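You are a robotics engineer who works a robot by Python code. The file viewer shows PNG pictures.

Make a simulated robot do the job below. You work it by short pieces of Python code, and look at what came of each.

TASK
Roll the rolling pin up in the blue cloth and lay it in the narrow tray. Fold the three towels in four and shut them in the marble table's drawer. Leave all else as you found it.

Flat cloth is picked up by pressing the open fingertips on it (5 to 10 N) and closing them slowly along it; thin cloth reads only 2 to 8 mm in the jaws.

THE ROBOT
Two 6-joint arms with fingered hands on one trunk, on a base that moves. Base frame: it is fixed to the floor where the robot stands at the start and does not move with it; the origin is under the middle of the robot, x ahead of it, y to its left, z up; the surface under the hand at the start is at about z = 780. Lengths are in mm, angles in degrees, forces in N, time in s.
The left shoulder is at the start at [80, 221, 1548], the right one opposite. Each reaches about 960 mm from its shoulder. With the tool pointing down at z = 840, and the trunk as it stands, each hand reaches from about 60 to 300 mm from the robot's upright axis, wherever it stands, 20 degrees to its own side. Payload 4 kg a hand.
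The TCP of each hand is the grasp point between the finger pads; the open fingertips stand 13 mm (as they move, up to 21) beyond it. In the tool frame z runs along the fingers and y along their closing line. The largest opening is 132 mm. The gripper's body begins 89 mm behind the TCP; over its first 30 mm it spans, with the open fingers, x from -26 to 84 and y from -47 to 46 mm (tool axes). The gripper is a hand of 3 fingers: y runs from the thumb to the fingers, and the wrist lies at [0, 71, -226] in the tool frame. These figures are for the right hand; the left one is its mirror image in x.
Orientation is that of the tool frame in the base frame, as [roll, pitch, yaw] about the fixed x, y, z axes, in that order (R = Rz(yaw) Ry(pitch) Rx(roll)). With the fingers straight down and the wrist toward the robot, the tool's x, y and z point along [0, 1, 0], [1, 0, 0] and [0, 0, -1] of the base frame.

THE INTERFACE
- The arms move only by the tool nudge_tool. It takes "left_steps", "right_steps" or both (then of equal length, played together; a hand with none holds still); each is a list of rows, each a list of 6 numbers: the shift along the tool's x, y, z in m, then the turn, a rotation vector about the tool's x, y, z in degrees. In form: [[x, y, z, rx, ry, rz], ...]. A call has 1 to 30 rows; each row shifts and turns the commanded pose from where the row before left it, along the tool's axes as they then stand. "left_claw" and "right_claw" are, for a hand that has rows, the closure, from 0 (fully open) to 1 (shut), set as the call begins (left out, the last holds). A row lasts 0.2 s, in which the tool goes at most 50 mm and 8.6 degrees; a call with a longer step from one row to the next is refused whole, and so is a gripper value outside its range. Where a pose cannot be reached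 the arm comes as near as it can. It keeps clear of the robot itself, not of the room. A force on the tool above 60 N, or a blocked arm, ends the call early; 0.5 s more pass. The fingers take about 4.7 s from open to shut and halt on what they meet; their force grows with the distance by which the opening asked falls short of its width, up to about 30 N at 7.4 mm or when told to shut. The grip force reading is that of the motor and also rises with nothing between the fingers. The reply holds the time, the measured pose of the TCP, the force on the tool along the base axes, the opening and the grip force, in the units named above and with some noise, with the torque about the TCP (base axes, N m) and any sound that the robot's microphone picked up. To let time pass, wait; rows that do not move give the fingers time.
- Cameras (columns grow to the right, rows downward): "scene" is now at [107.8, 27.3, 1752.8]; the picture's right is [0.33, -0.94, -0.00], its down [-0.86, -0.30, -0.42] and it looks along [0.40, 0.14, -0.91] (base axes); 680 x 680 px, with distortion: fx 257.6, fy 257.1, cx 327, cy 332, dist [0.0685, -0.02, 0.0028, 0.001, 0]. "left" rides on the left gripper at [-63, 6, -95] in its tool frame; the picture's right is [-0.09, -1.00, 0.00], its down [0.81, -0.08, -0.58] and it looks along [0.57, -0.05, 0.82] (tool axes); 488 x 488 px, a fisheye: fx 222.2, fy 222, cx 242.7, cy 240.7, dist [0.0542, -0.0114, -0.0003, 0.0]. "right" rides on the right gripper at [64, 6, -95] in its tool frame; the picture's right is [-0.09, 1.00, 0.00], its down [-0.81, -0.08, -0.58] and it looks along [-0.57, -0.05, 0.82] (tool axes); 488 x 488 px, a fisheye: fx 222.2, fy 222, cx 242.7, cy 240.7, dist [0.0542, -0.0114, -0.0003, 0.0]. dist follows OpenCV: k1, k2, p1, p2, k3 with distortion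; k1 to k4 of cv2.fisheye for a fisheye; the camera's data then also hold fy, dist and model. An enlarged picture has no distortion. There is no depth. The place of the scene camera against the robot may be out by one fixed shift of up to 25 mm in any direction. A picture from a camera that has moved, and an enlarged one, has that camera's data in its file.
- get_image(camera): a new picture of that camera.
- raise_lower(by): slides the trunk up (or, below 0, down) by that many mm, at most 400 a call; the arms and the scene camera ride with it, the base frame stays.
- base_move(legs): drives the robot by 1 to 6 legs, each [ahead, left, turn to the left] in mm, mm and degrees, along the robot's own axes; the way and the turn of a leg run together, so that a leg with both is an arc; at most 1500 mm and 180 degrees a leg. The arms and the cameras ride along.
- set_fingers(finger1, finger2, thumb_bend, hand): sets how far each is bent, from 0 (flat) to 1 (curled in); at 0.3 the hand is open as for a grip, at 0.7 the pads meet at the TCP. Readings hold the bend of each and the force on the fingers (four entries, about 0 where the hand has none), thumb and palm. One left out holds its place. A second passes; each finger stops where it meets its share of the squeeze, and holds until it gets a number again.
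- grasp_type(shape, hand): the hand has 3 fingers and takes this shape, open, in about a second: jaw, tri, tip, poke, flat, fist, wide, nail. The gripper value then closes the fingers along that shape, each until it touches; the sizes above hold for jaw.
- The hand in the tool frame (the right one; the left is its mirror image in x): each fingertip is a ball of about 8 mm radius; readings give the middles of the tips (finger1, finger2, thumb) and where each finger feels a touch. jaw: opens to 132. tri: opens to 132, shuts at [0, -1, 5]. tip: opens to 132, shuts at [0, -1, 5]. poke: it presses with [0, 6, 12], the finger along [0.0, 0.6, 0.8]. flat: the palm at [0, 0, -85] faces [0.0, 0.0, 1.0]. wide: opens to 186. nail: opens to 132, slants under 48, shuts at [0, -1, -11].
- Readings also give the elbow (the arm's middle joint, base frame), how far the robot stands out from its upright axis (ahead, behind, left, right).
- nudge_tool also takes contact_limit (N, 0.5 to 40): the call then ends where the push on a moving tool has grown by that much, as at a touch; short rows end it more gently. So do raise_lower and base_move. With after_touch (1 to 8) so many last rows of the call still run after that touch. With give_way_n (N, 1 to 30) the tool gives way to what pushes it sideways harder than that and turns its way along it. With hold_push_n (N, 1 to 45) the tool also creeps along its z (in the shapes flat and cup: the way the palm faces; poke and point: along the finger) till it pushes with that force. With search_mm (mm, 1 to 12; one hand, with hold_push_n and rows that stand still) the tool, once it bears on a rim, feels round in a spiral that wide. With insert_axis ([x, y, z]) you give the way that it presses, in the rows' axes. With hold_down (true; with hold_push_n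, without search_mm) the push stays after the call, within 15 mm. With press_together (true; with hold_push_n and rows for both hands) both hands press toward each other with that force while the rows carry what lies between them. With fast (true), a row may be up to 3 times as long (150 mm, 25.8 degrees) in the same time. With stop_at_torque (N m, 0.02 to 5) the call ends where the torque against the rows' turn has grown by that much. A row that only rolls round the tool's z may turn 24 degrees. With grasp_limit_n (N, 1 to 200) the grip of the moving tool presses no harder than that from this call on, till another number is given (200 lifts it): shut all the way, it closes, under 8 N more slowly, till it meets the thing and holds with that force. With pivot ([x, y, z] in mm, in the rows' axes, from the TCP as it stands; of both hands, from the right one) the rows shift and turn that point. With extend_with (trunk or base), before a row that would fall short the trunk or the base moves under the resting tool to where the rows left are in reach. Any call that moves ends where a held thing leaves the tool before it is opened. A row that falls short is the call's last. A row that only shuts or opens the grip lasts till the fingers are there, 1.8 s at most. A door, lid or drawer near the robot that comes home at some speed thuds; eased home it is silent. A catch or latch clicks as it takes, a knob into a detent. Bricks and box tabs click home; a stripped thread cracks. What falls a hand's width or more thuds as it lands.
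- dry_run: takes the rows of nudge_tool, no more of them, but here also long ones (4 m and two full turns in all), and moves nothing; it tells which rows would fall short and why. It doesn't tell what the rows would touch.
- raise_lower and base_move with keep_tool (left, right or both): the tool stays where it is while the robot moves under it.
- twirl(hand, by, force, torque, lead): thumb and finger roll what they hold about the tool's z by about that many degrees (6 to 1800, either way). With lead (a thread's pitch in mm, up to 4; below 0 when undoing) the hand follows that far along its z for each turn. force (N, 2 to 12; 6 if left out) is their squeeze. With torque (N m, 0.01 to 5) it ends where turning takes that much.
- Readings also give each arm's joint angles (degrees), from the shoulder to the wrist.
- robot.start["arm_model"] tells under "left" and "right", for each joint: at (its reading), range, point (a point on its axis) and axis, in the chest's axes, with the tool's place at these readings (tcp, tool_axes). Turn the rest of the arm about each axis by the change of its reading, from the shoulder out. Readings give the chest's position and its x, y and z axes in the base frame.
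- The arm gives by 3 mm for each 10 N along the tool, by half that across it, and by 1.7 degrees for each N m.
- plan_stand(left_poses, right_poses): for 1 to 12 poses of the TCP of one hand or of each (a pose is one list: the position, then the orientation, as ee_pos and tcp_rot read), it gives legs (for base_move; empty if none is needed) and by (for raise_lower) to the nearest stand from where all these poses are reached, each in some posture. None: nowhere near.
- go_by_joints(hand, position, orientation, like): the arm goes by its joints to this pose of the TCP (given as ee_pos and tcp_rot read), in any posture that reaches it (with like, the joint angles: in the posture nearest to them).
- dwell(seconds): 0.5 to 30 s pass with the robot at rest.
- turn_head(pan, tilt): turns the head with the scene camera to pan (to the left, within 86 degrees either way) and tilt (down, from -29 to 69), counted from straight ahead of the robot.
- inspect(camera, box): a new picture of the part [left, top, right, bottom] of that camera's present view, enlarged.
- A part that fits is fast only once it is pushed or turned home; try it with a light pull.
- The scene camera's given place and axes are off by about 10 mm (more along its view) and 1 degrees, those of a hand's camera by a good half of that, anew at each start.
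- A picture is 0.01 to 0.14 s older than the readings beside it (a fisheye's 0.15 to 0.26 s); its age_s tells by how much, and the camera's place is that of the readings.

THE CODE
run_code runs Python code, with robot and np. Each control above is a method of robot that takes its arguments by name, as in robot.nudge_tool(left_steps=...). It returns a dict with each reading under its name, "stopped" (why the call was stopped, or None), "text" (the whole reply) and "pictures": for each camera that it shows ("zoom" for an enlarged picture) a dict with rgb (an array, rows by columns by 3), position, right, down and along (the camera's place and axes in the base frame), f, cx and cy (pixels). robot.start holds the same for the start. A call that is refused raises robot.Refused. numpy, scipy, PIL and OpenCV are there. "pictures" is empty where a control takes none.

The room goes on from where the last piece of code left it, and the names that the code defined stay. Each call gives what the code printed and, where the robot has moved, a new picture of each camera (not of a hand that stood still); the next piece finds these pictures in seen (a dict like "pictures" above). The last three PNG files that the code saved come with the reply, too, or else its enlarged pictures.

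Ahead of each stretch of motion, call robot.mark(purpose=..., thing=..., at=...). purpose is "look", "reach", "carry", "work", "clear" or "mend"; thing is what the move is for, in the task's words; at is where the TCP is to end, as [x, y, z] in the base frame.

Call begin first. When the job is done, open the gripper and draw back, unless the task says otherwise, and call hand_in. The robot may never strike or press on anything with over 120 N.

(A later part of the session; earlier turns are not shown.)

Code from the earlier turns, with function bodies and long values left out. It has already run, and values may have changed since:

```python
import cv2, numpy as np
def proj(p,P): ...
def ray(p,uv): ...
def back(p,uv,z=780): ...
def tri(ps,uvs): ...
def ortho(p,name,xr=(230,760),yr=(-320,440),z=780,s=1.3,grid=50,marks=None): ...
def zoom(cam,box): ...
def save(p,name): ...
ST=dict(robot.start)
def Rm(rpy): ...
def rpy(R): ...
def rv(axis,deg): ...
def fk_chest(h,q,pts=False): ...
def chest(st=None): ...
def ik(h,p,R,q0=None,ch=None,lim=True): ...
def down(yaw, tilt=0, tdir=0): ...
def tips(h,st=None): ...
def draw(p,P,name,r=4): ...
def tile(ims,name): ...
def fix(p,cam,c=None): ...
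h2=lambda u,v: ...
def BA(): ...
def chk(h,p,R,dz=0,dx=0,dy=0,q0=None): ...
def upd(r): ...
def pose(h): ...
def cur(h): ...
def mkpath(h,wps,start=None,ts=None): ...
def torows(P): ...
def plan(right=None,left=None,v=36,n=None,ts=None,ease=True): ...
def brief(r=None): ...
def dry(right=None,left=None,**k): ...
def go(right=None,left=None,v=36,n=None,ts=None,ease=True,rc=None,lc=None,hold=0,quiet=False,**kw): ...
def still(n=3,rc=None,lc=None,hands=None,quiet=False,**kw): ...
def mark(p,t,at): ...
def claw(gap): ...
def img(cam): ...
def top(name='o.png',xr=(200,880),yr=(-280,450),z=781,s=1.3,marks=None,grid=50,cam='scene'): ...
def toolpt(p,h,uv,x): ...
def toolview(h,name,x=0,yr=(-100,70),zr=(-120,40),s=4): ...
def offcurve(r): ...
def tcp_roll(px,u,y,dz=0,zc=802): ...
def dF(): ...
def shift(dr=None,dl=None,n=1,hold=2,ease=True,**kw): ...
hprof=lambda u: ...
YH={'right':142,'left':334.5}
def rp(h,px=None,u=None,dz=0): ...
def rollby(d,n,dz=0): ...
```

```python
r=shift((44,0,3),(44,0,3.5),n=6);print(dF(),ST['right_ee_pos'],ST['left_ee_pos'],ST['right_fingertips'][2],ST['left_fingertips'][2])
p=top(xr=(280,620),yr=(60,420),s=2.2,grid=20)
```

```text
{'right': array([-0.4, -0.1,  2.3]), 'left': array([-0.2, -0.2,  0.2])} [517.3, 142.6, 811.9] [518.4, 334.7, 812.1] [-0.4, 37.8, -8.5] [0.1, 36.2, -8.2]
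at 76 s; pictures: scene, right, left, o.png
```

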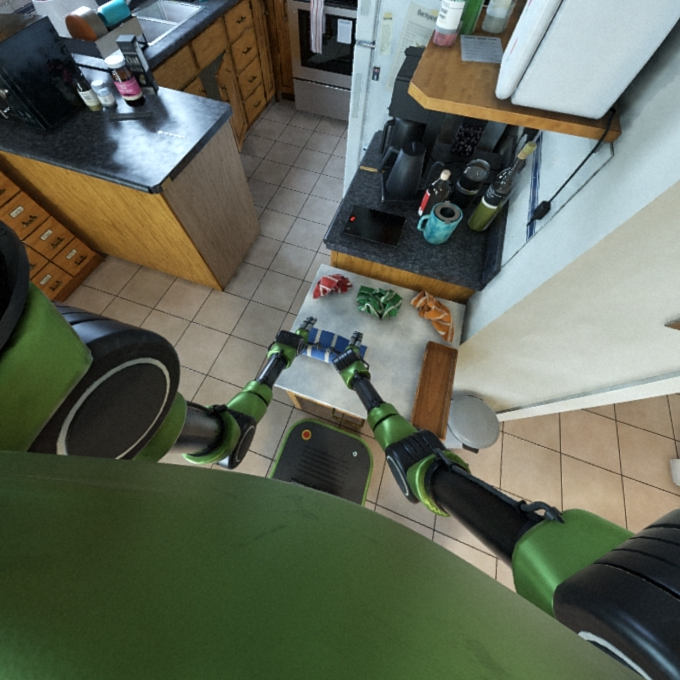

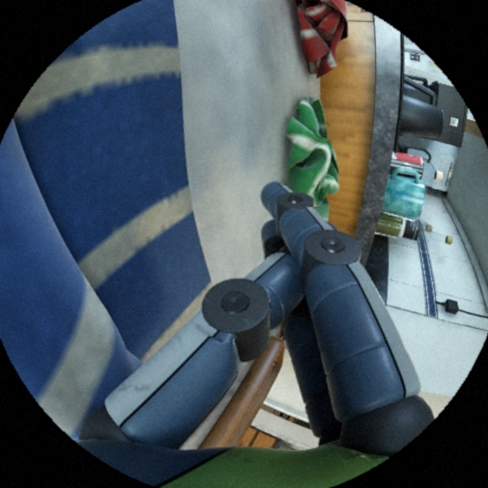

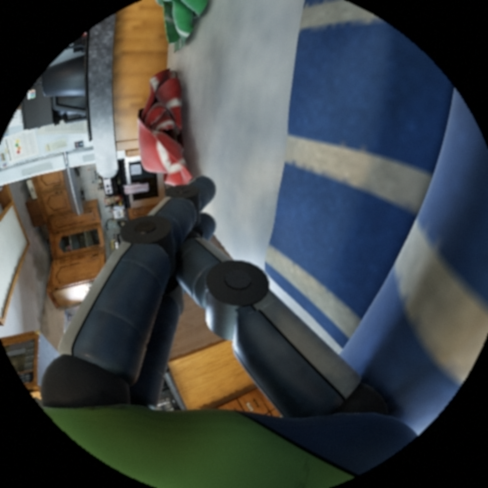

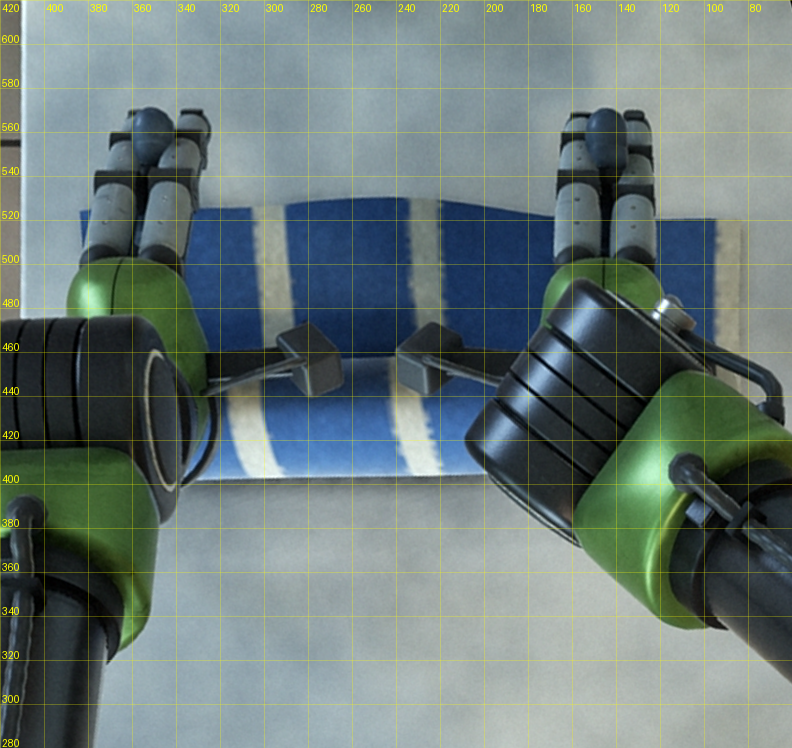

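```python
mark('work','rolling pin in the blue cloth',(440,142,826))
RT=down(0,55,0)
go(right=[((515,142,828),down(0,59,0)),((475,142,834),down(0,57,0)),((440,142,824),RT)],left=[((516,334.5,828),down(0,59,0)),((476,334.5,834),down(0,57,0)),((440,334.5,824),RT)],v=22,hold=2)
print(ST['right_fingertips'],ST['left_fingertips'])
F0={h:np.array(ST[h+'_wrist_force']) for h in('right','left')}
p=top(xr=(280,620),yr=(60,420),s=2.2,grid=20)
tile([toolview('right',None,x=0),toolview('left',None,x=0)],'a.png')
```

```text
R [439.9, 141.2, 823.7] [124.5, -0.1, 90.1] F [0.6, -2.3, 2.5] gap 126.0 ff 0.0 q [-50, -2, 71, -14, -59, 56]
L [439.9, 334.8, 824.0] [124.9, -0.2, 89.9] F [0.7, -0.2, 0.7] gap 126.0 ff 0.1 q [1, -19, 86, 0, -52, -2]
t 78.2 base [2.6, 108.3, 0.1] chest z 1545.6 ["left joints allow a turn about the tool's z of: [160.0, -170.0]", "right joints allow a turn about the tool's z of: [70.0, -260.0]"]
[[11.9, 5.6, 11.5], [-12.2, 8.4, 13.8], [0.2, 33.4, -13.5]] [[-11.6, 5.6, 9.4], [11.9, 14.1, 15.1], [-0.5, 32.0, -12.4]]
at 78 s; pictures: scene, right, left, o.png, a.png
```

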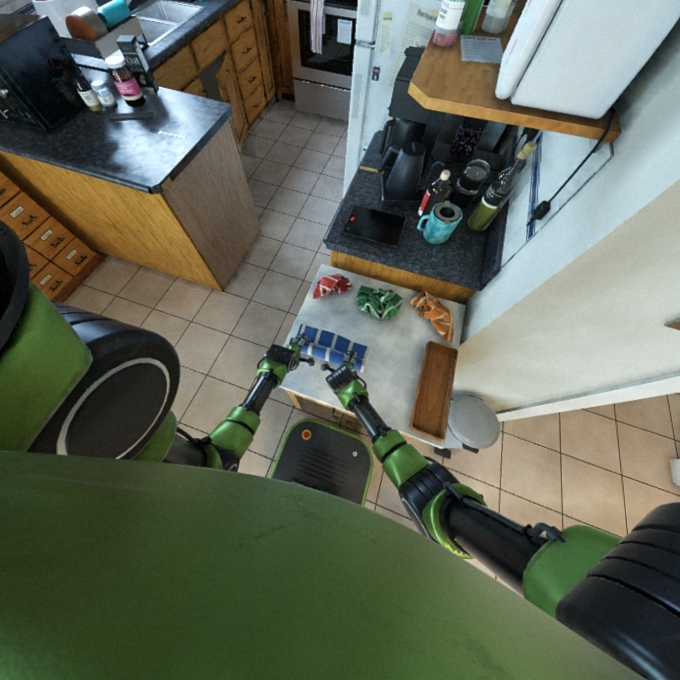

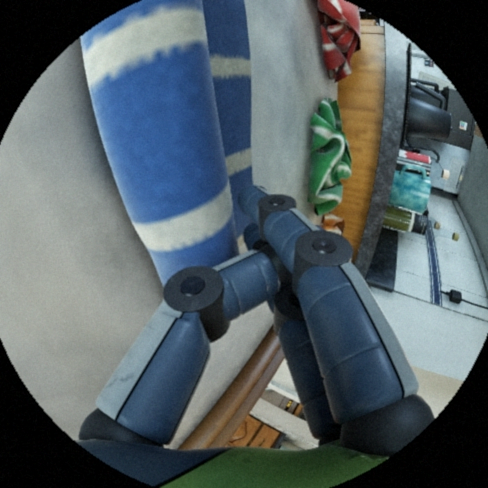

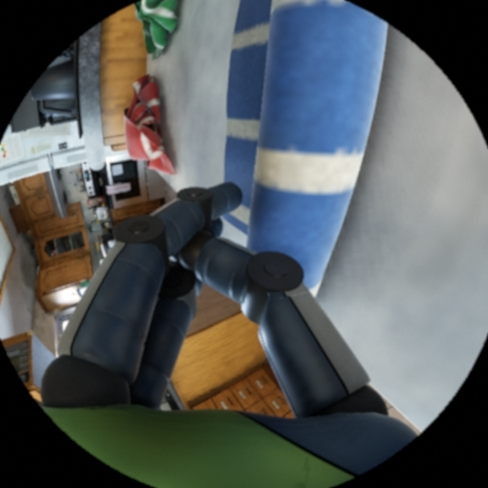

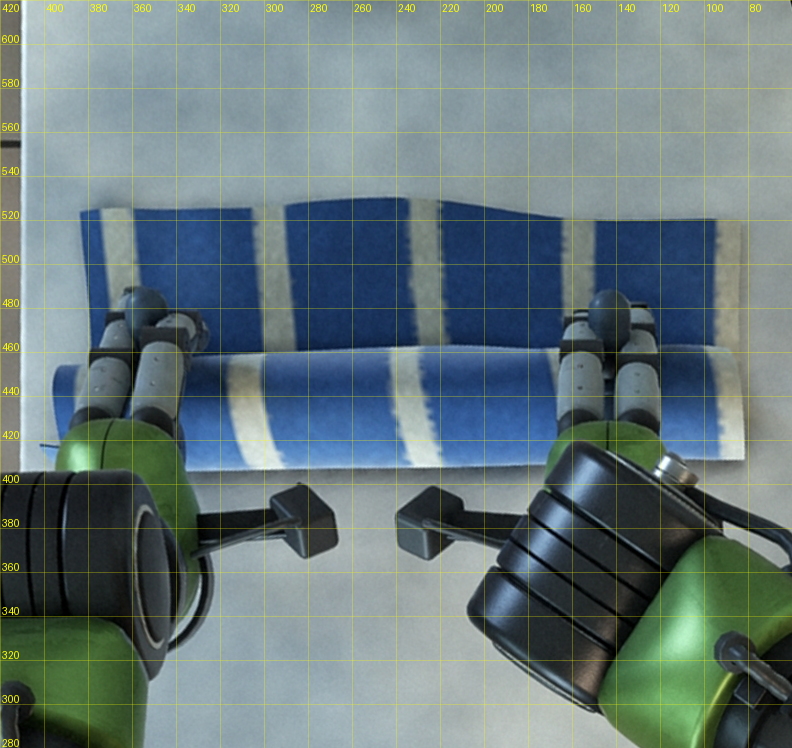

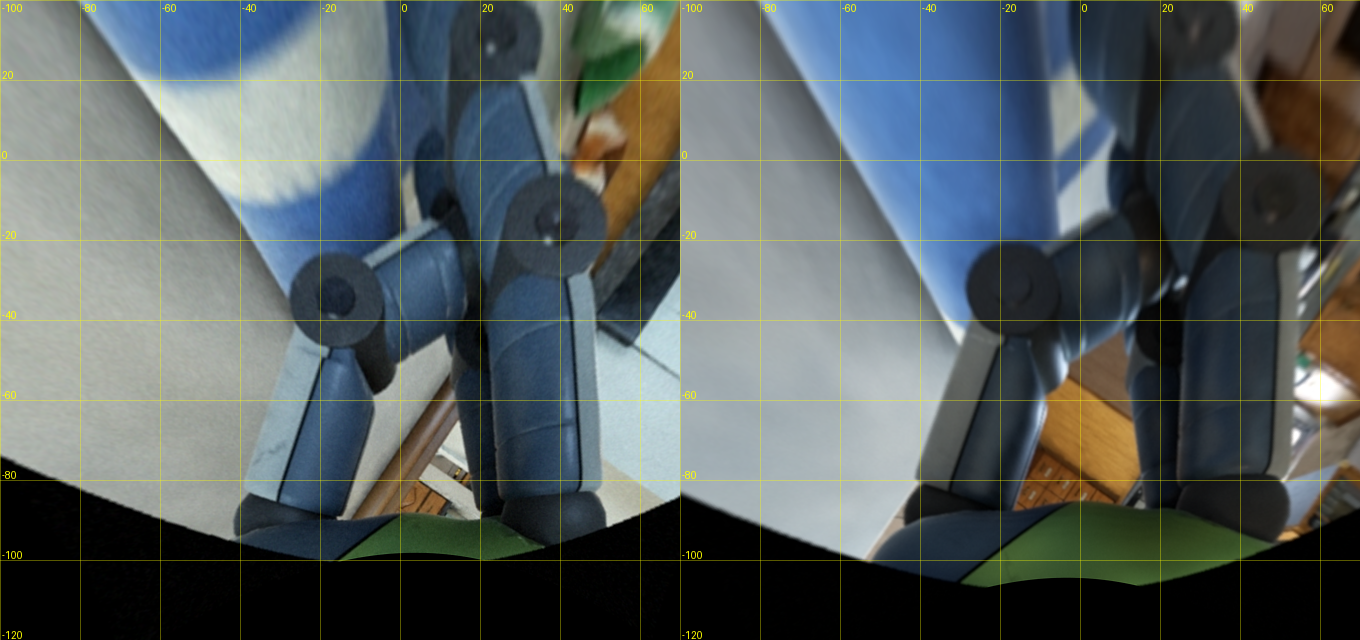

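```python
mark('mend','thumbs caught between the fingers',(440,142,824))
r=upd(robot.set_fingers(finger1=0.3,finger2=0.3,hand='right'));brief(r)
print(ST['right_fingertips'],ST['right_bend'],ST['right_finger forces'])
```

```text
R [439.9, 141.3, 823.7] [124.5, -0.1, 90.1] F [0.7, -2.0, 2.7] gap 18.9 ff 0.0 q [-50, -2, 71, -14, -59, 56]
L [440.1, 334.8, 824.0] [124.9, -0.2, 89.9] F [0.9, -0.3, 0.8] gap 126.0 ff 0.0 q [1, -19, 86, 0, -52, -2]
t 79.7 base [2.6, 108.3, 0.1] chest z 1545.6 []
[[11.8, 19.7, 13.5], [-12.2, 25.4, 17.5], [1.1, 39.1, -11.8]] [0.59, 0.54, 0.19] [0.0, 0.1, 0.1, 0.0, 0.0, 0.1]
at 80 s; pictures: scene, right
```

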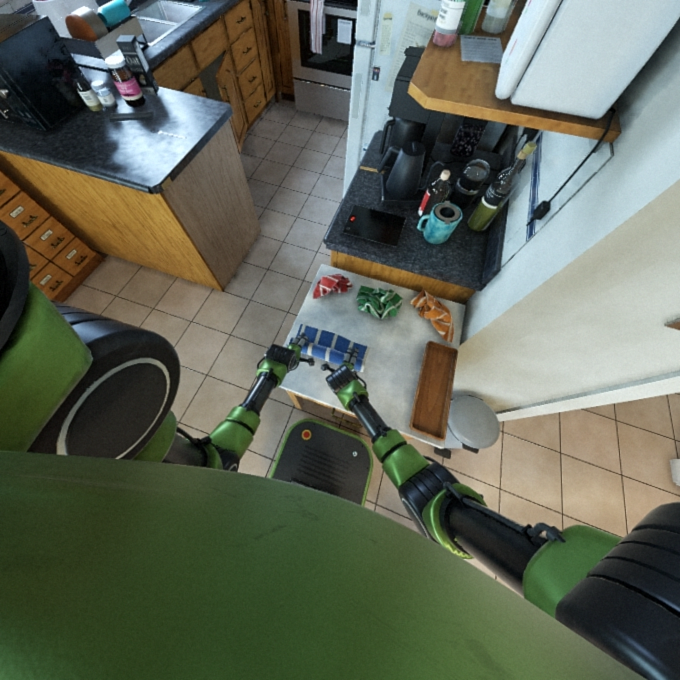

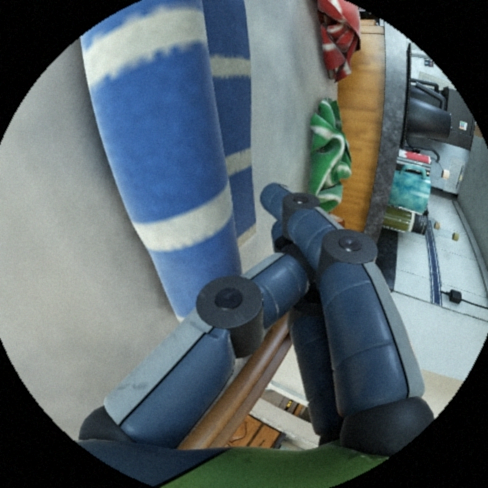

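```python
mark('mend','thumbs caught between the fingers',(445,142,905))
go(right=[((445,142,905),down(0,50,0))],left=[((445,334.5,905),down(0,50,0))],v=30,quiet=True)
r=upd(robot.grasp_type(shape='jaw',hand='right'));brief(r)
print(ST['right_fingertips'],ST['right_bend'],ST['right_finger forces'])
```

```text
R [444.7, 142.3, 904.4] [130.2, 0.1, 90.0] F [0.2, -2.1, 2.0] gap 0.0 ff 0.1 q [-47, -4, 90, -7, -79, 48]
L [444.5, 334.8, 904.8] [129.9, 0.3, 89.9] F [0.4, -0.1, 0.9] gap 126.0 ff 0.0 q [1, -21, 104, 0, -73, -2]
t 82.2 base [2.6, 108.3, 0.1] chest z 1545.6 []
[[12.2, 11.5, 9.5], [-12.4, 21.6, 15.6], [-0.4, 33.2, -12.8]] [0.66, 0.56, 0.7] [0.1, 0.0, 0.1, 0.0, 0.1, 0.0]
at 82 s; pictures: scene, right, left
```

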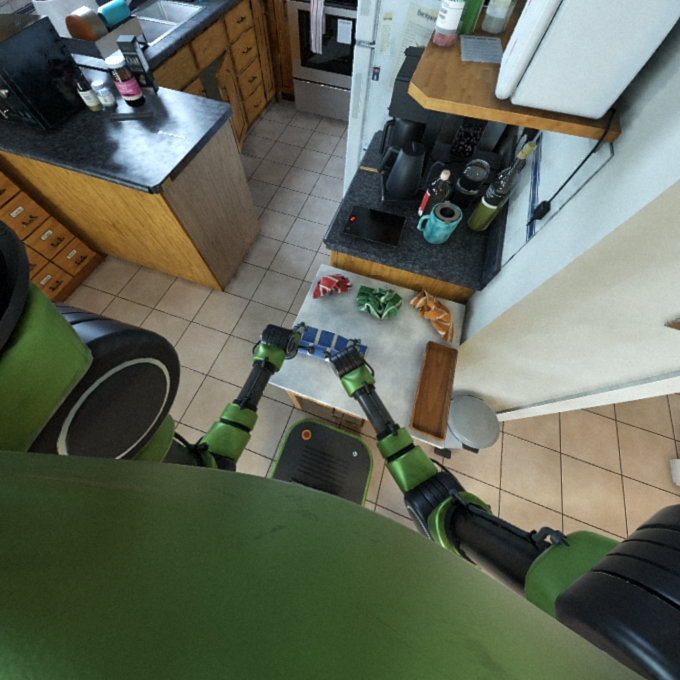

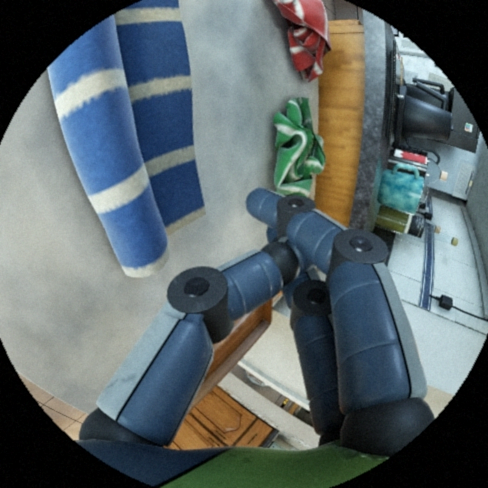

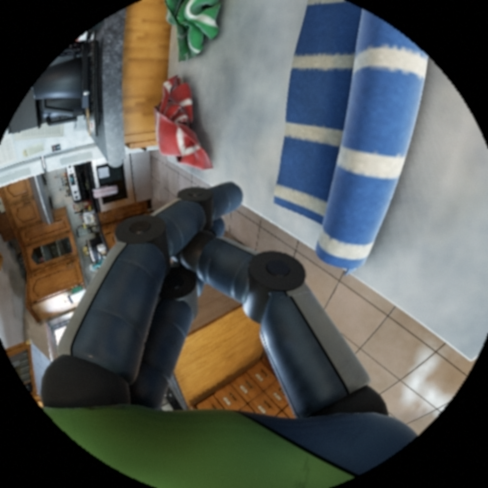

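```python
save(zoom('right',[180,160,400,380]),'a.png')
save(zoom('scene',[265,300,385,420]),'b.png')
tile([toolview('right',None,x=0),toolview('right',None,x=12),toolview('right',None,x=-12)],'c.png')
print(ST['text'])
```

```text
t: 82.2
left_ee_pos: [444.5, 334.8, 904.8]
left_tcp_rot: [129.9, 0.3, 89.9]
left_wrist_force: [0.4, -0.1, 0.9]
left_torque: [0.06, 0.18, 0.04]
left_finger_gap: 126.0
left_finger_force: 0.0
left_shape: flat
left_bend: [0.69, 0.6, 0.7]
left_finger forces: [0.0, 0.0, 0.0, 0.0, 0.0, 0.0]
left_fingertips: [[-11.7, 6.2, 9.4], [11.9, 14.1, 15.1], [0.4, 32.0, -12.8]]
left_joint angles: [1.4, -21.0, 0.0, 104.3, 0.5, -73.2, -1.7]
left_elbow: [-19.0, 326.0, 1182.0]
right_ee_pos: [444.7, 142.3, 904.4]
right_tcp_rot: [130.2, 0.1, 90.0]
right_wrist_force: [0.2, -2.1, 2.0]
right_torque: [0.34, 0.23, 0.31]
right_finger_gap: 0.0
right_finger_force: 0.1
right_shape: jaw
right_bend: [0.66, 0.56, 0.7]
right_finger forces: [0.1, 0.0, 0.1, 0.0, 0.1, 0.0]
right_fingertips: [[12.2, 11.5, 9.5], [-12.4, 21.6, 15.6], [-0.4, 33.2, -12.8]]
right_joint angles: [-47.0, -4.4, 0.0, 89.9, -7.4, -78.9, 48.1]
right_elbow: [87.0, -106.0, 1169.0]
trunk travel left (down, up): [-798.0, 42.0]
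robot x, y, heading: [2.6, 108.3, 0.1]
stands out: [480.0, 290.0, 300.0, 320.0]
chest position: [1.5, 108.8, 1545.6]
chest axes: [[1.0, 0.002, -0.001], [-0.002, 1.0, -0.0004], [0.001, 0.0004, 1.0]]
head pan, tilt: [19.6, 65.0]
at 83 s; pictures: a.png, b.png
```

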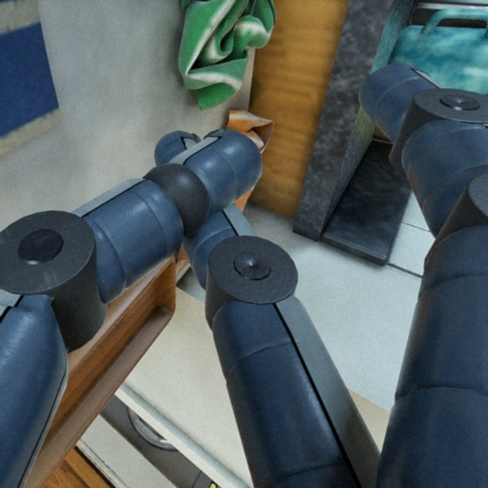

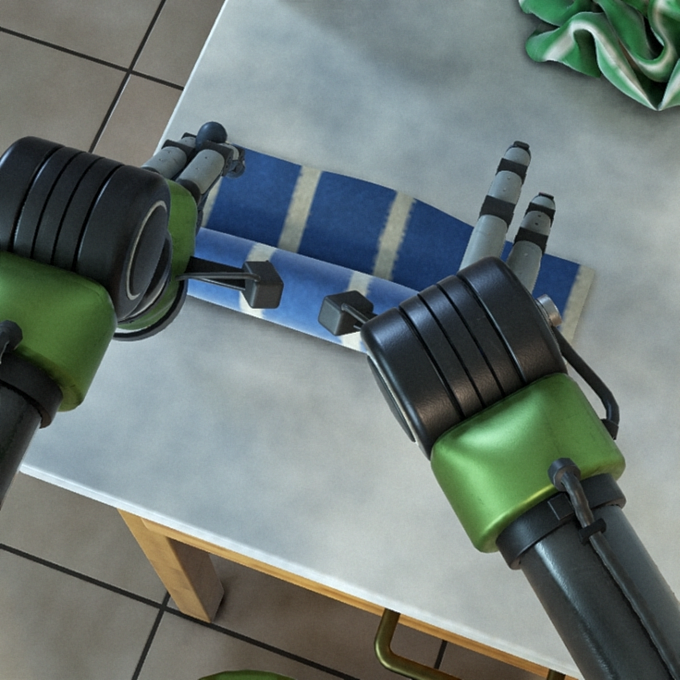

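```python
r=upd(robot.grasp_type(shape='jaw',hand='left'))
r=upd(robot.dwell(seconds=1.5));brief(r)
print(ST['right_fingertips'],ST['right_bend'],ST['left_fingertips'],ST['left_bend'])
```

```text
R [444.8, 142.3, 904.4] [130.1, 0.1, 90.0] F [0.0, -1.8, 2.1] gap 130.9 ff 0.1 q [-47, -4, 90, -7, -79, 48]
L [444.6, 334.8, 904.9] [129.9, 0.3, 89.9] F [0.3, 0.1, 0.8] gap 131.6 ff 0.0 q [1, -21, 104, 0, -73, -2]
t 85.7 base [2.6, 108.3, 0.1] chest z 1545.6 []
[[12.1, 73.9, 5.3], [-11.9, 73.5, 4.9], [-0.3, -75.6, 4.1]] [0.3, 0.3, 0.31] [[-12.0, 73.6, 5.1], [13.0, 75.1, 4.9], [-0.3, -74.7, 4.0]] [0.3, 0.3, 0.26]
at 86 s; pictures: scene, right, left
```

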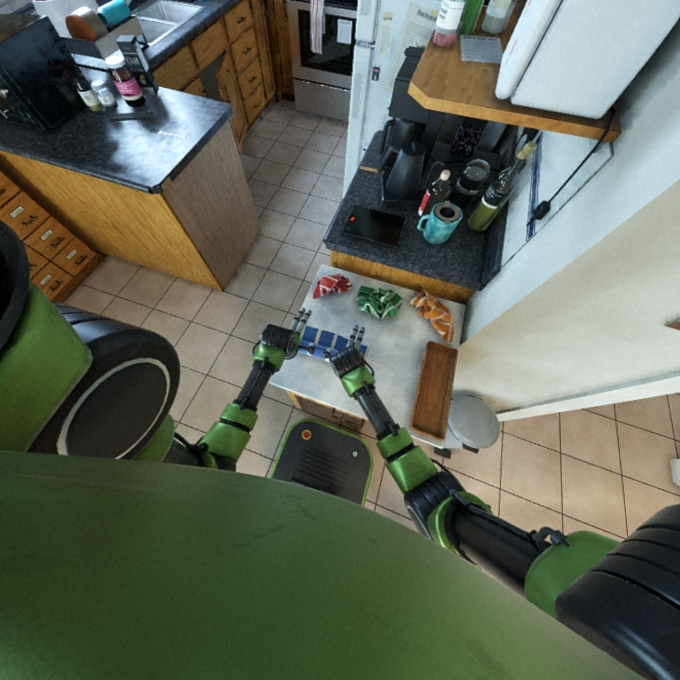

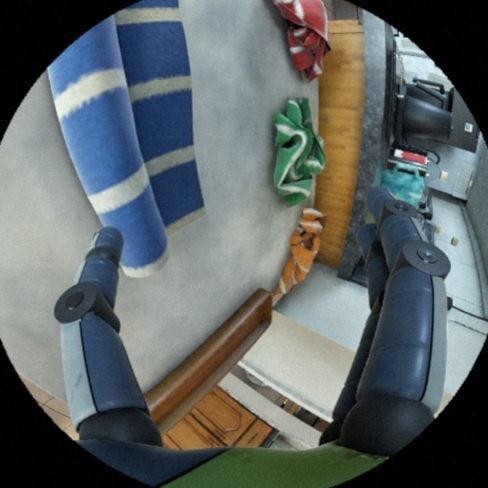

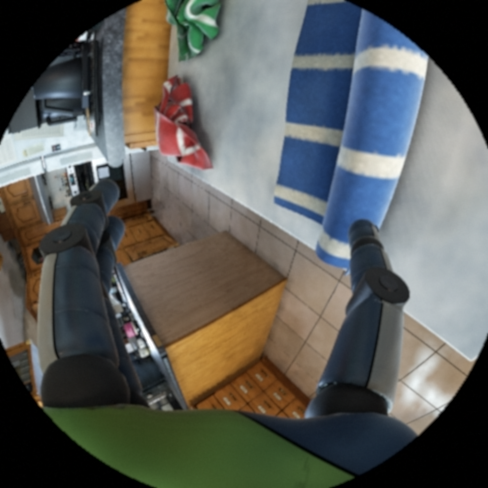

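```python
mark('reach','rolling pin in the blue cloth',(440,142,824))
for h in('right','left'):
    upd(robot.grasp_type(shape='flat',hand=h))
    print(h,ST[h+'_fingertips'])
    upd(robot.set_fingers(finger1=0.3,finger2=0.3,hand=h))
    print(h,ST[h+'_fingertips'],ST[h+'_bend'])
tile([toolview('right',None,x=0),toolview('left',None,x=0)],'a.png')
```

```text
right [[12.3, 22.7, 16.3], [-11.8, 22.8, 16.0], [-0.3, 20.5, 3.0]]
right [[11.9, 69.6, 7.5], [-12.1, 69.9, 6.8], [0.1, 33.5, -7.5]] [0.32, 0.32, 0.14]
left [[-12.2, 25.0, 16.2], [12.9, 25.4, 15.8], [0.7, 21.6, 1.1]]
left [[-12.0, 71.9, 5.6], [12.3, 70.4, 6.3], [0.2, 37.6, -9.2]] [0.32, 0.32, 0.16]
at 90 s; pictures: scene, right, left, a.png
```

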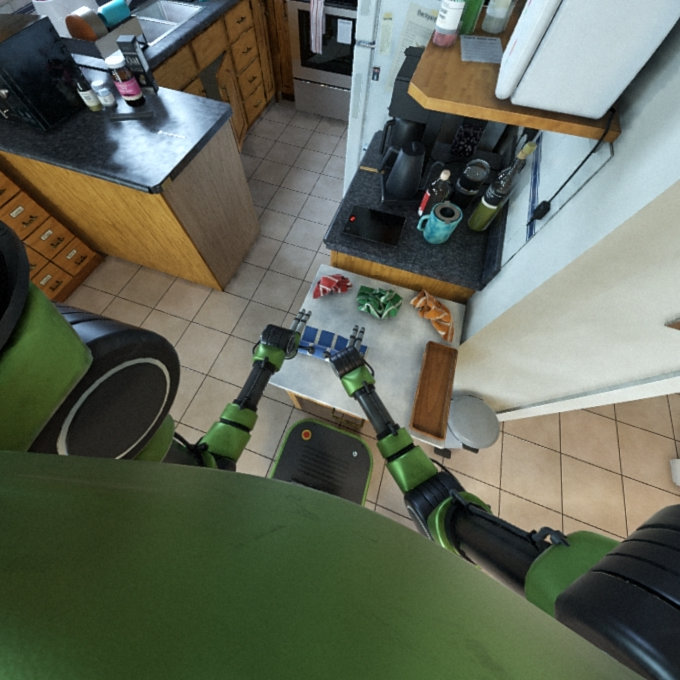

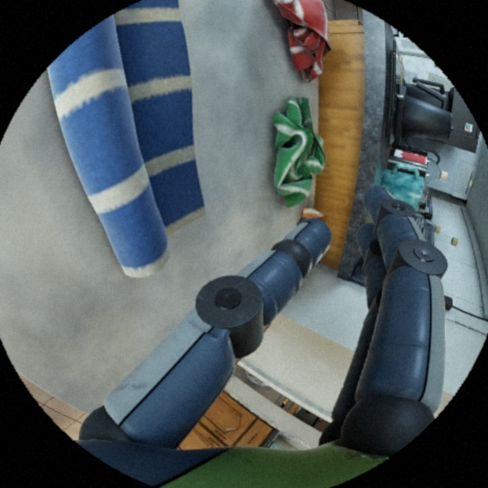

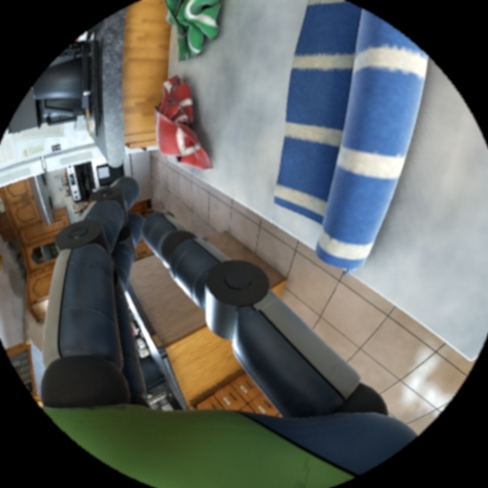

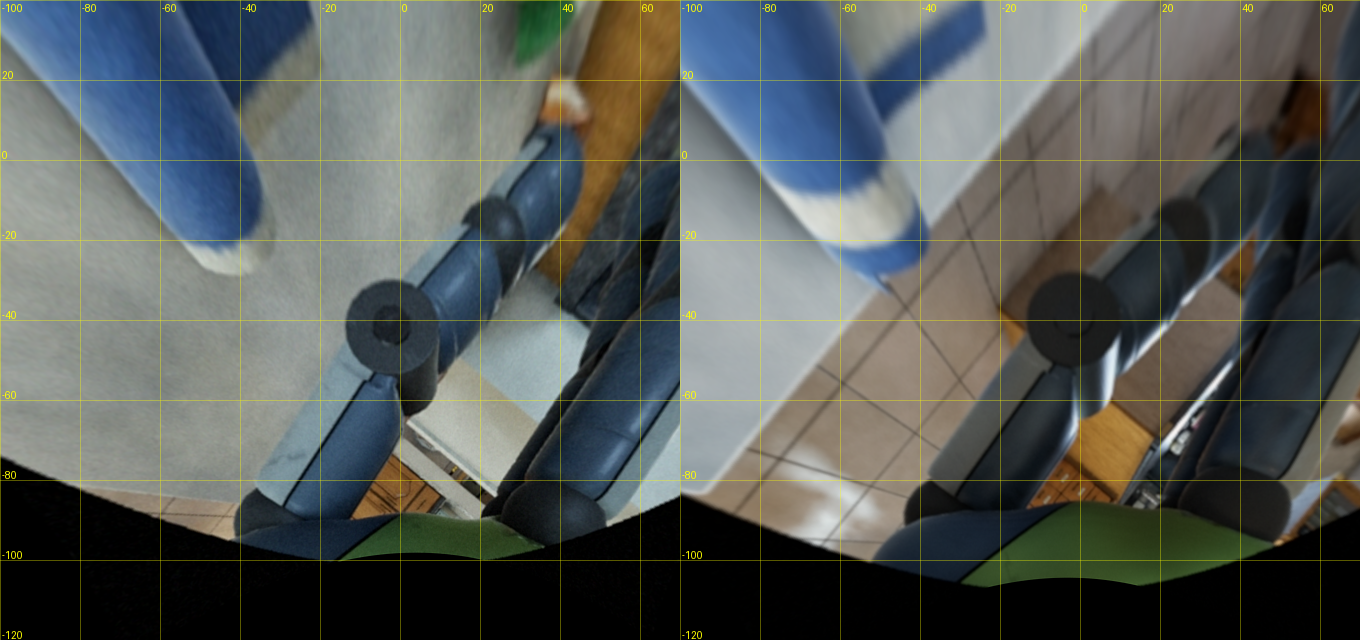

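```python
RT=down(0,52,0)
def hp(h,u):
    return np.interp(u,[-100,-90,-48,-38,-3,14],[22.5,22.3,18.2,18.2,21,23] if h=='right' else [22.5,22.3,18.6,18.6,23,27])
PX={'right':425.,'left':423.};U={'right':2.,'left':2.};ZT={'right':824.,'left':824.}
def rp(h,px=None,u=None,dz=0):
    px=PX[h] if px is None else px;u=U[h] if u is None else u
    return np.array([px-u,YH[h],ZT[h]-hp(h,u)+dz])
dry(**{h:[(rp(h),RT),(rp(h,530,-100),RT)] for h in YH})
go(**{h:[(rp(h,dz=8),RT)] for h in YH},v=26,hold=2,quiet=True)
F0={h:np.array(ST[h+'_wrist_force']) for h in('right','left')}
go(**{h:[(rp(h,dz=-1),RT)] for h in YH},n=3,hold=2,quiet=True);ZT={h:823. for h in YH}
print(dF(),ST['right_ee_pos'],ST['left_ee_pos'],ST['right_fingertips'][2],ST['left_fingertips'][2])
```

```text
12 rows: right hand would fall short: row 12 (row 12: the arm is stretched; short by 20.0 mm and 0.0 degrees; the last pose is in reach with the trunk moved by -100.0 mm; with extend_with the robot looks for a place from which the rows are in reach)
left fingertips at the last pose, as now bent (base frame): [[679.0, 323.0, 853.0], [679.0, 347.0, 853.0], [646.0, 335.0, 836.0]]
right fingertips at the last pose, as now bent (base frame): [[680.0, 154.0, 856.0], [680.0, 130.0, 857.0], [646.0, 142.0, 833.0]]
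{'right': array([0.5, 0. , 0.6]), 'left': array([-0.4, -0.6,  0. ])} [422.6, 142.0, 801.0] [421.1, 333.9, 799.1] [0.1, 33.5, -7.5] [0.4, 39.2, -9.1]
at 93 s; pictures: scene, right, left
```

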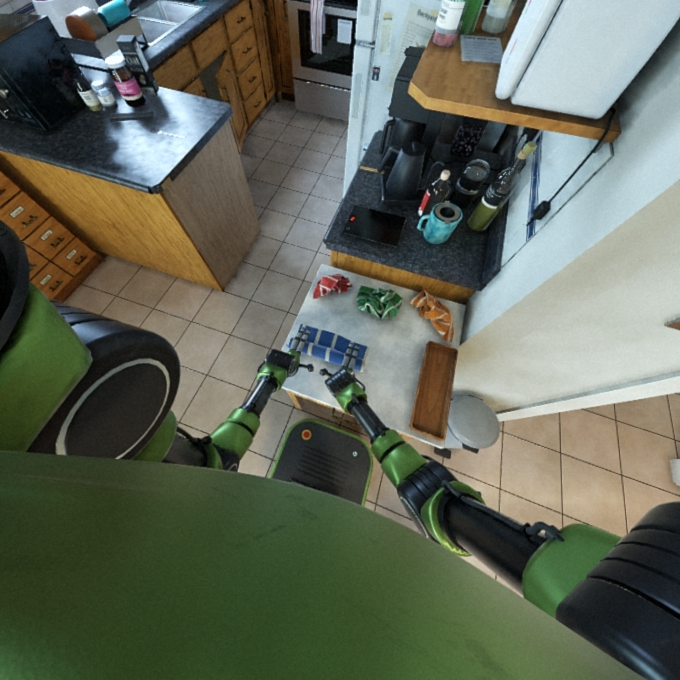

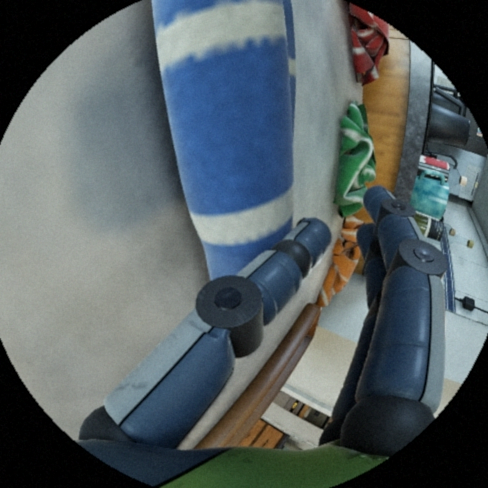

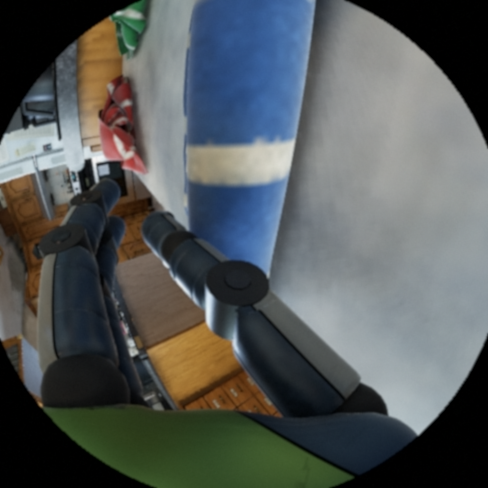

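```python
mark('work','rolling pin in the blue cloth',rp('right',525,-98))
r=upd(robot.raise_lower(by=-70,keep_tool='both'));brief(r)
go(**{h:[(rp(h,dz=-2.5),RT)] for h in YH},n=2,hold=2,quiet=True);ZT={h:820.5 for h in YH}
print(dF(),ST['right_ee_pos'],ST['left_ee_pos'],ST['right_fingertips'][2],ST['left_fingertips'][2])
```

```text
R [422.3, 141.0, 801.3] [127.9, -0.1, 90.4] F [0.1, -2.4, 2.5] gap 27.6 ff 0.1 q [-51, -6, 85, -10, -71, 53]
L [420.6, 334.1, 799.9] [127.8, 0.1, 90.4] F [0.5, -0.2, 1.1] gap 25.5 ff 0.1 q [1, -24, 99, 0, -63, -1]
t 94.6 base [2.6, 108.3, 0.1] chest z 1476.3 []
{'right': array([ 0.2, -0.3,  0.8]), 'left': array([-0.1, -0.4,  0.8])} [423.0, 142.9, 798.9] [421.3, 334.4, 795.9] [-0.5, 35.4, -6.9] [0.2, 38.5, -9.9]
at 96 s; pictures: scene, left
```

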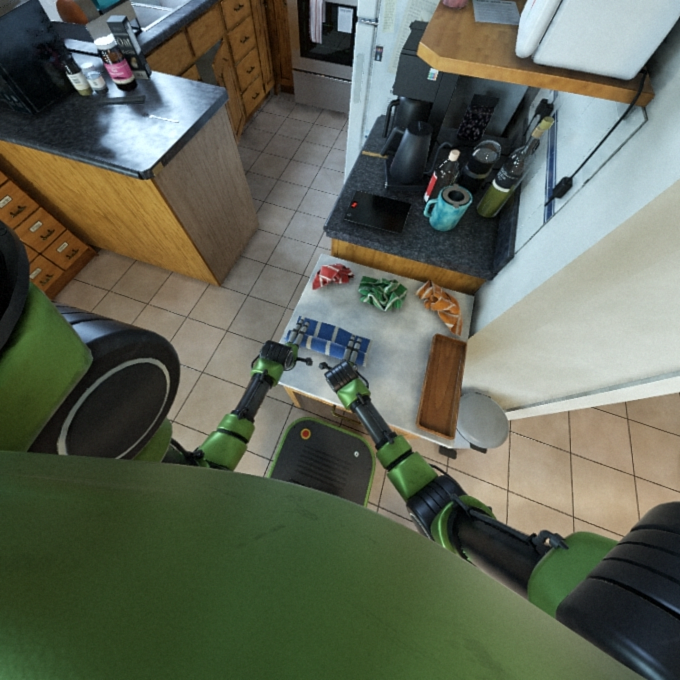

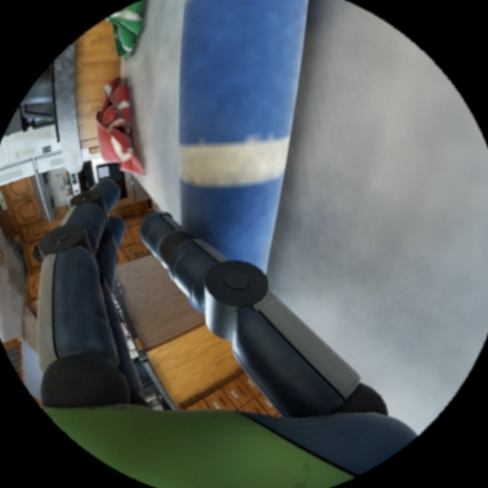

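```python
rollby(0,1,dz=-2)
rollby(46,9,dz=2.5)
p=top(xr=(320,660),yr=(60,420),s=2.2,grid=20)
```

```text
None PX {'right': 425.0, 'left': 423.0} U {'right': 2.0, 'left': 2.0} {'right': array([ 0.3, -0.3,  2.1]), 'left': array([-0.3, -0.7,  3. ])} [422.7, 142.9, 797.3] [421.5, 334.5, 794.1] [0.1, 36.0, -7.4] [-0.5, 39.1, -11.5]
None PX {'right': 471.0, 'left': 469.0} U {'right': -44.0, 'left': -44.0} {'right': array([-0.3, -0.1,  6.9]), 'left': array([-0.8,  1.2,  4.3])} [514.7, 142.9, 803.8] [513.5, 334.5, 802.7] [0.5, 36.9, -9.8] [-0.5, 39.1, -11.5]
at 99 s; pictures: scene, right, left, o.png
```

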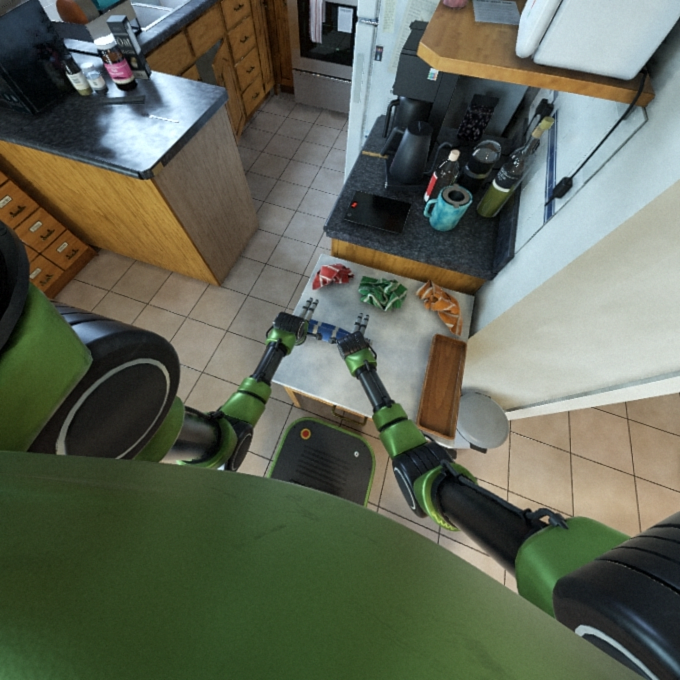

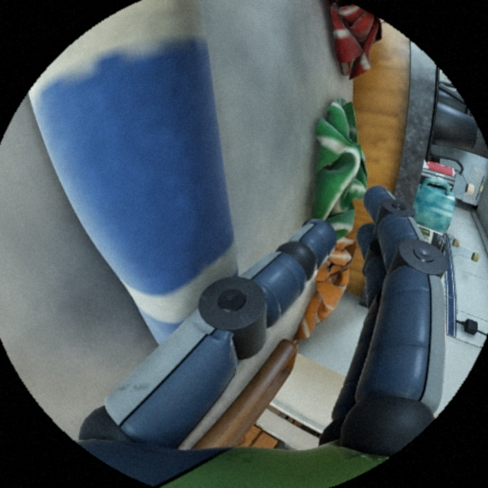

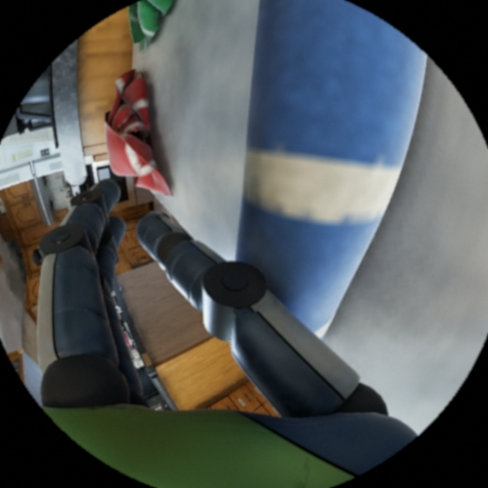

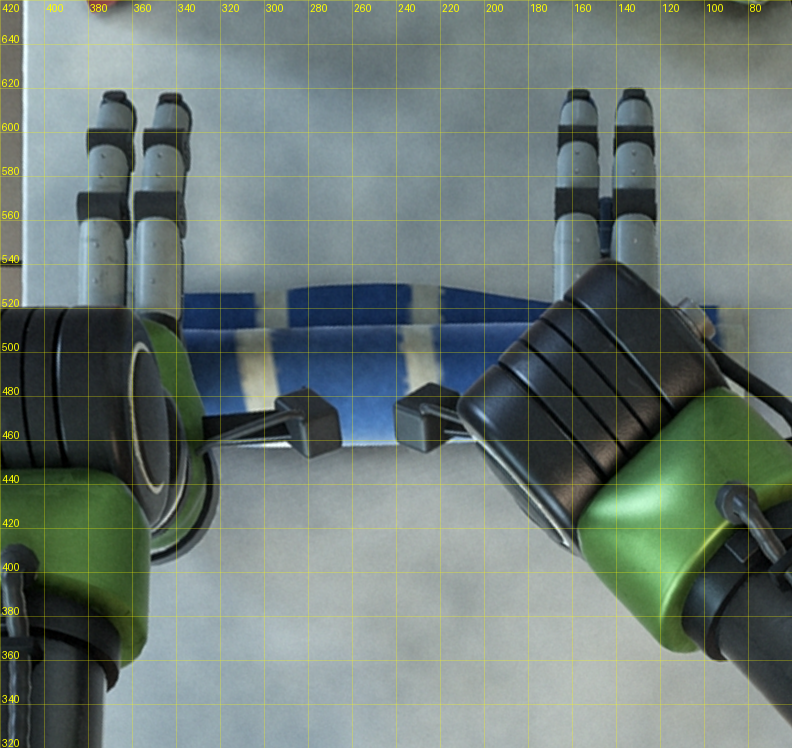

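```python
rollby(28,6,dz=1.8)
d=dF();k=max(d['right'][2],d['left'][2])
rollby(24,6,dz=0.8+(0.8 if k>9 else 0)-(1.5 if k<2 else 0))
p=top(xr=(380,720),yr=(60,420),s=2.2,grid=20)
```

```text
None PX {'right': 499.0, 'left': 497.0} U {'right': -72.0, 'left': -72.0} {'right': array([-0.8,  0.9,  3.6]), 'left': array([-0.7, -0.3,  3.5])} [571.0, 142.2, 802.7] [569.2, 334.5, 802.0] [0.1, 34.7, -7.8] [0.6, 37.8, -9.5]
None PX {'right': 523.0, 'left': 521.0} U {'right': -96.0, 'left': -96.0} {'right': array([0.1, 0.1, 2.1]), 'left': array([ 0. , -0.2,  0.6])} [619.2, 142.2, 801.1] [617.5, 334.1, 800.8] [-0.3, 34.7, -6.8] [0.6, 37.8, -9.5]
at 102 s; pictures: scene, right, left, o.png
```

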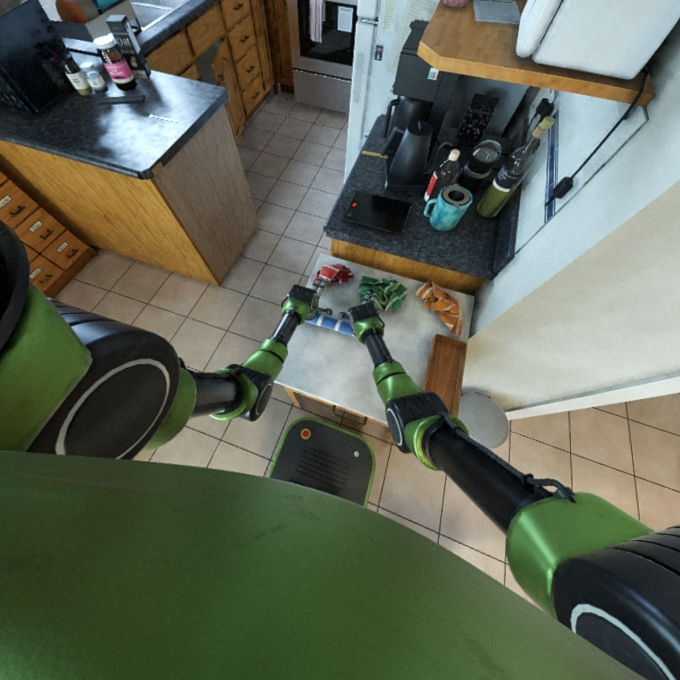

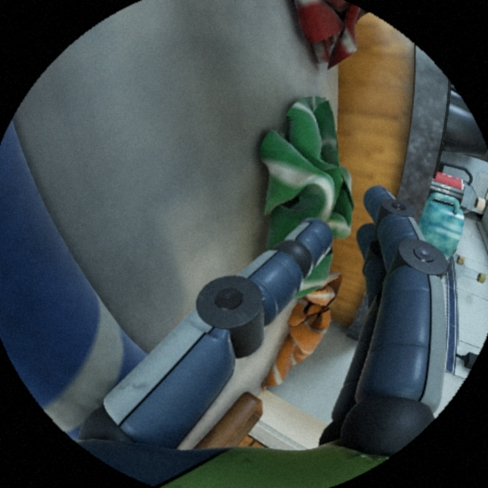

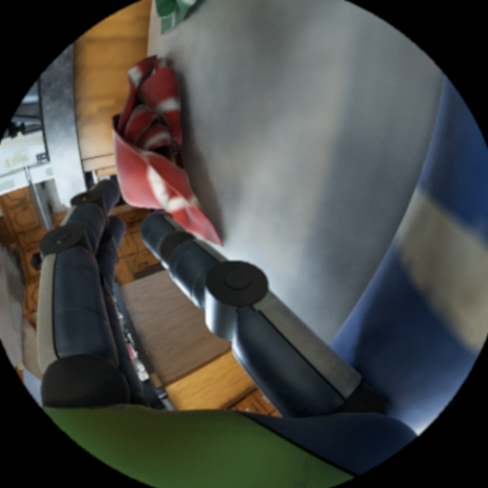

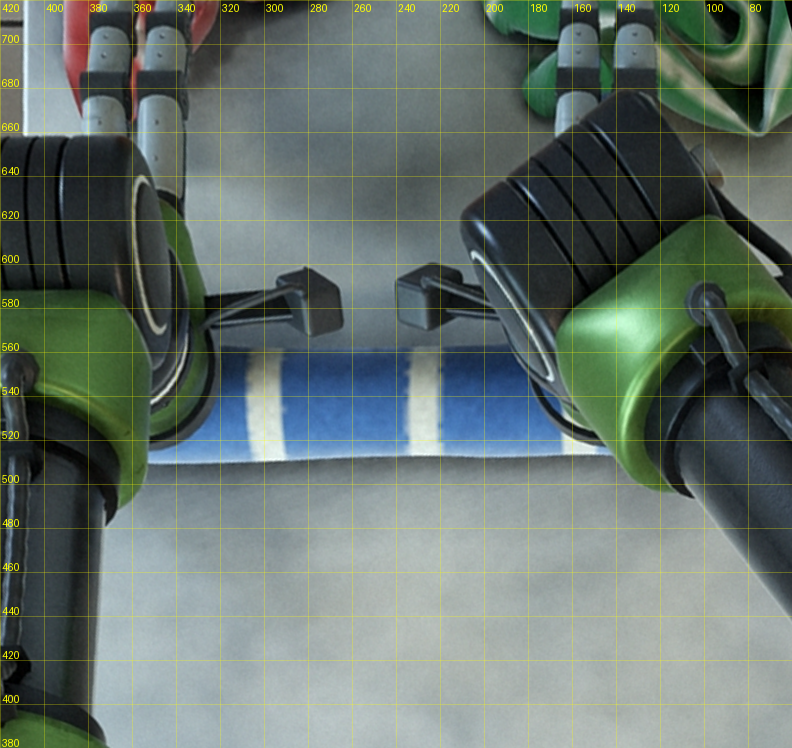

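```python
mark('clear','rolling pin in the blue cloth',(540,215,905))
W=dict(right=[((617,142,830),down(0,52,0)),((580,165,890),down(0,42,0)),((535,215,905),down(0,28,0))],left=[((615,340,830),down(0,52,0)),((585,400,890),down(10,45,0)),((540,480,915),down(25,32,0))],v=34)
r=dry(**W)
if 'every row' in r['text']:
    go(**W)
    upd(robot.grasp_type(shape='jaw',hand='right'));upd(robot.grasp_type(shape='jaw',hand='left'))
p=top(xr=(240,720),yr=(-280,420),s=1.4,z=804)
zt=fix(zoom('scene',[390,320,510,450]),'scene');save(zt,'a.png')
```

```text
9 rows: every row is in reach
left fingertips at the last pose, as now bent (base frame): [[604.0, 500.0, 949.0], [595.0, 522.0, 944.0], [564.0, 496.0, 942.0]]
right fingertips at the last pose, as now bent (base frame): [[602.0, 227.0, 934.0], [603.0, 203.0, 934.0], [563.0, 215.0, 927.0]]
R [534.9, 215.4, 904.3] [151.7, -0.1, 89.8] F [0.4, -0.9, 1.4] gap 27.3 ff 0.1 q [-39, 22, 73, 8, -104, 40]
L [540.3, 480.2, 914.8] [150.4, 13.1, 111.6] F [0.1, -0.2, 0.5] gap 25.5 ff 0.1 q [24, 8, 94, 13, -112, 0]
t 104.5 base [2.5, 108.3, 0.1] chest z 1476.3 ["left joints allow a turn about the tool's z of: [170.0, -170.0]", "right joints allow a turn about the tool's z of: [130.0, -220.0]"]
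at 106 s; pictures: scene, right, left, o.png, a.png
```

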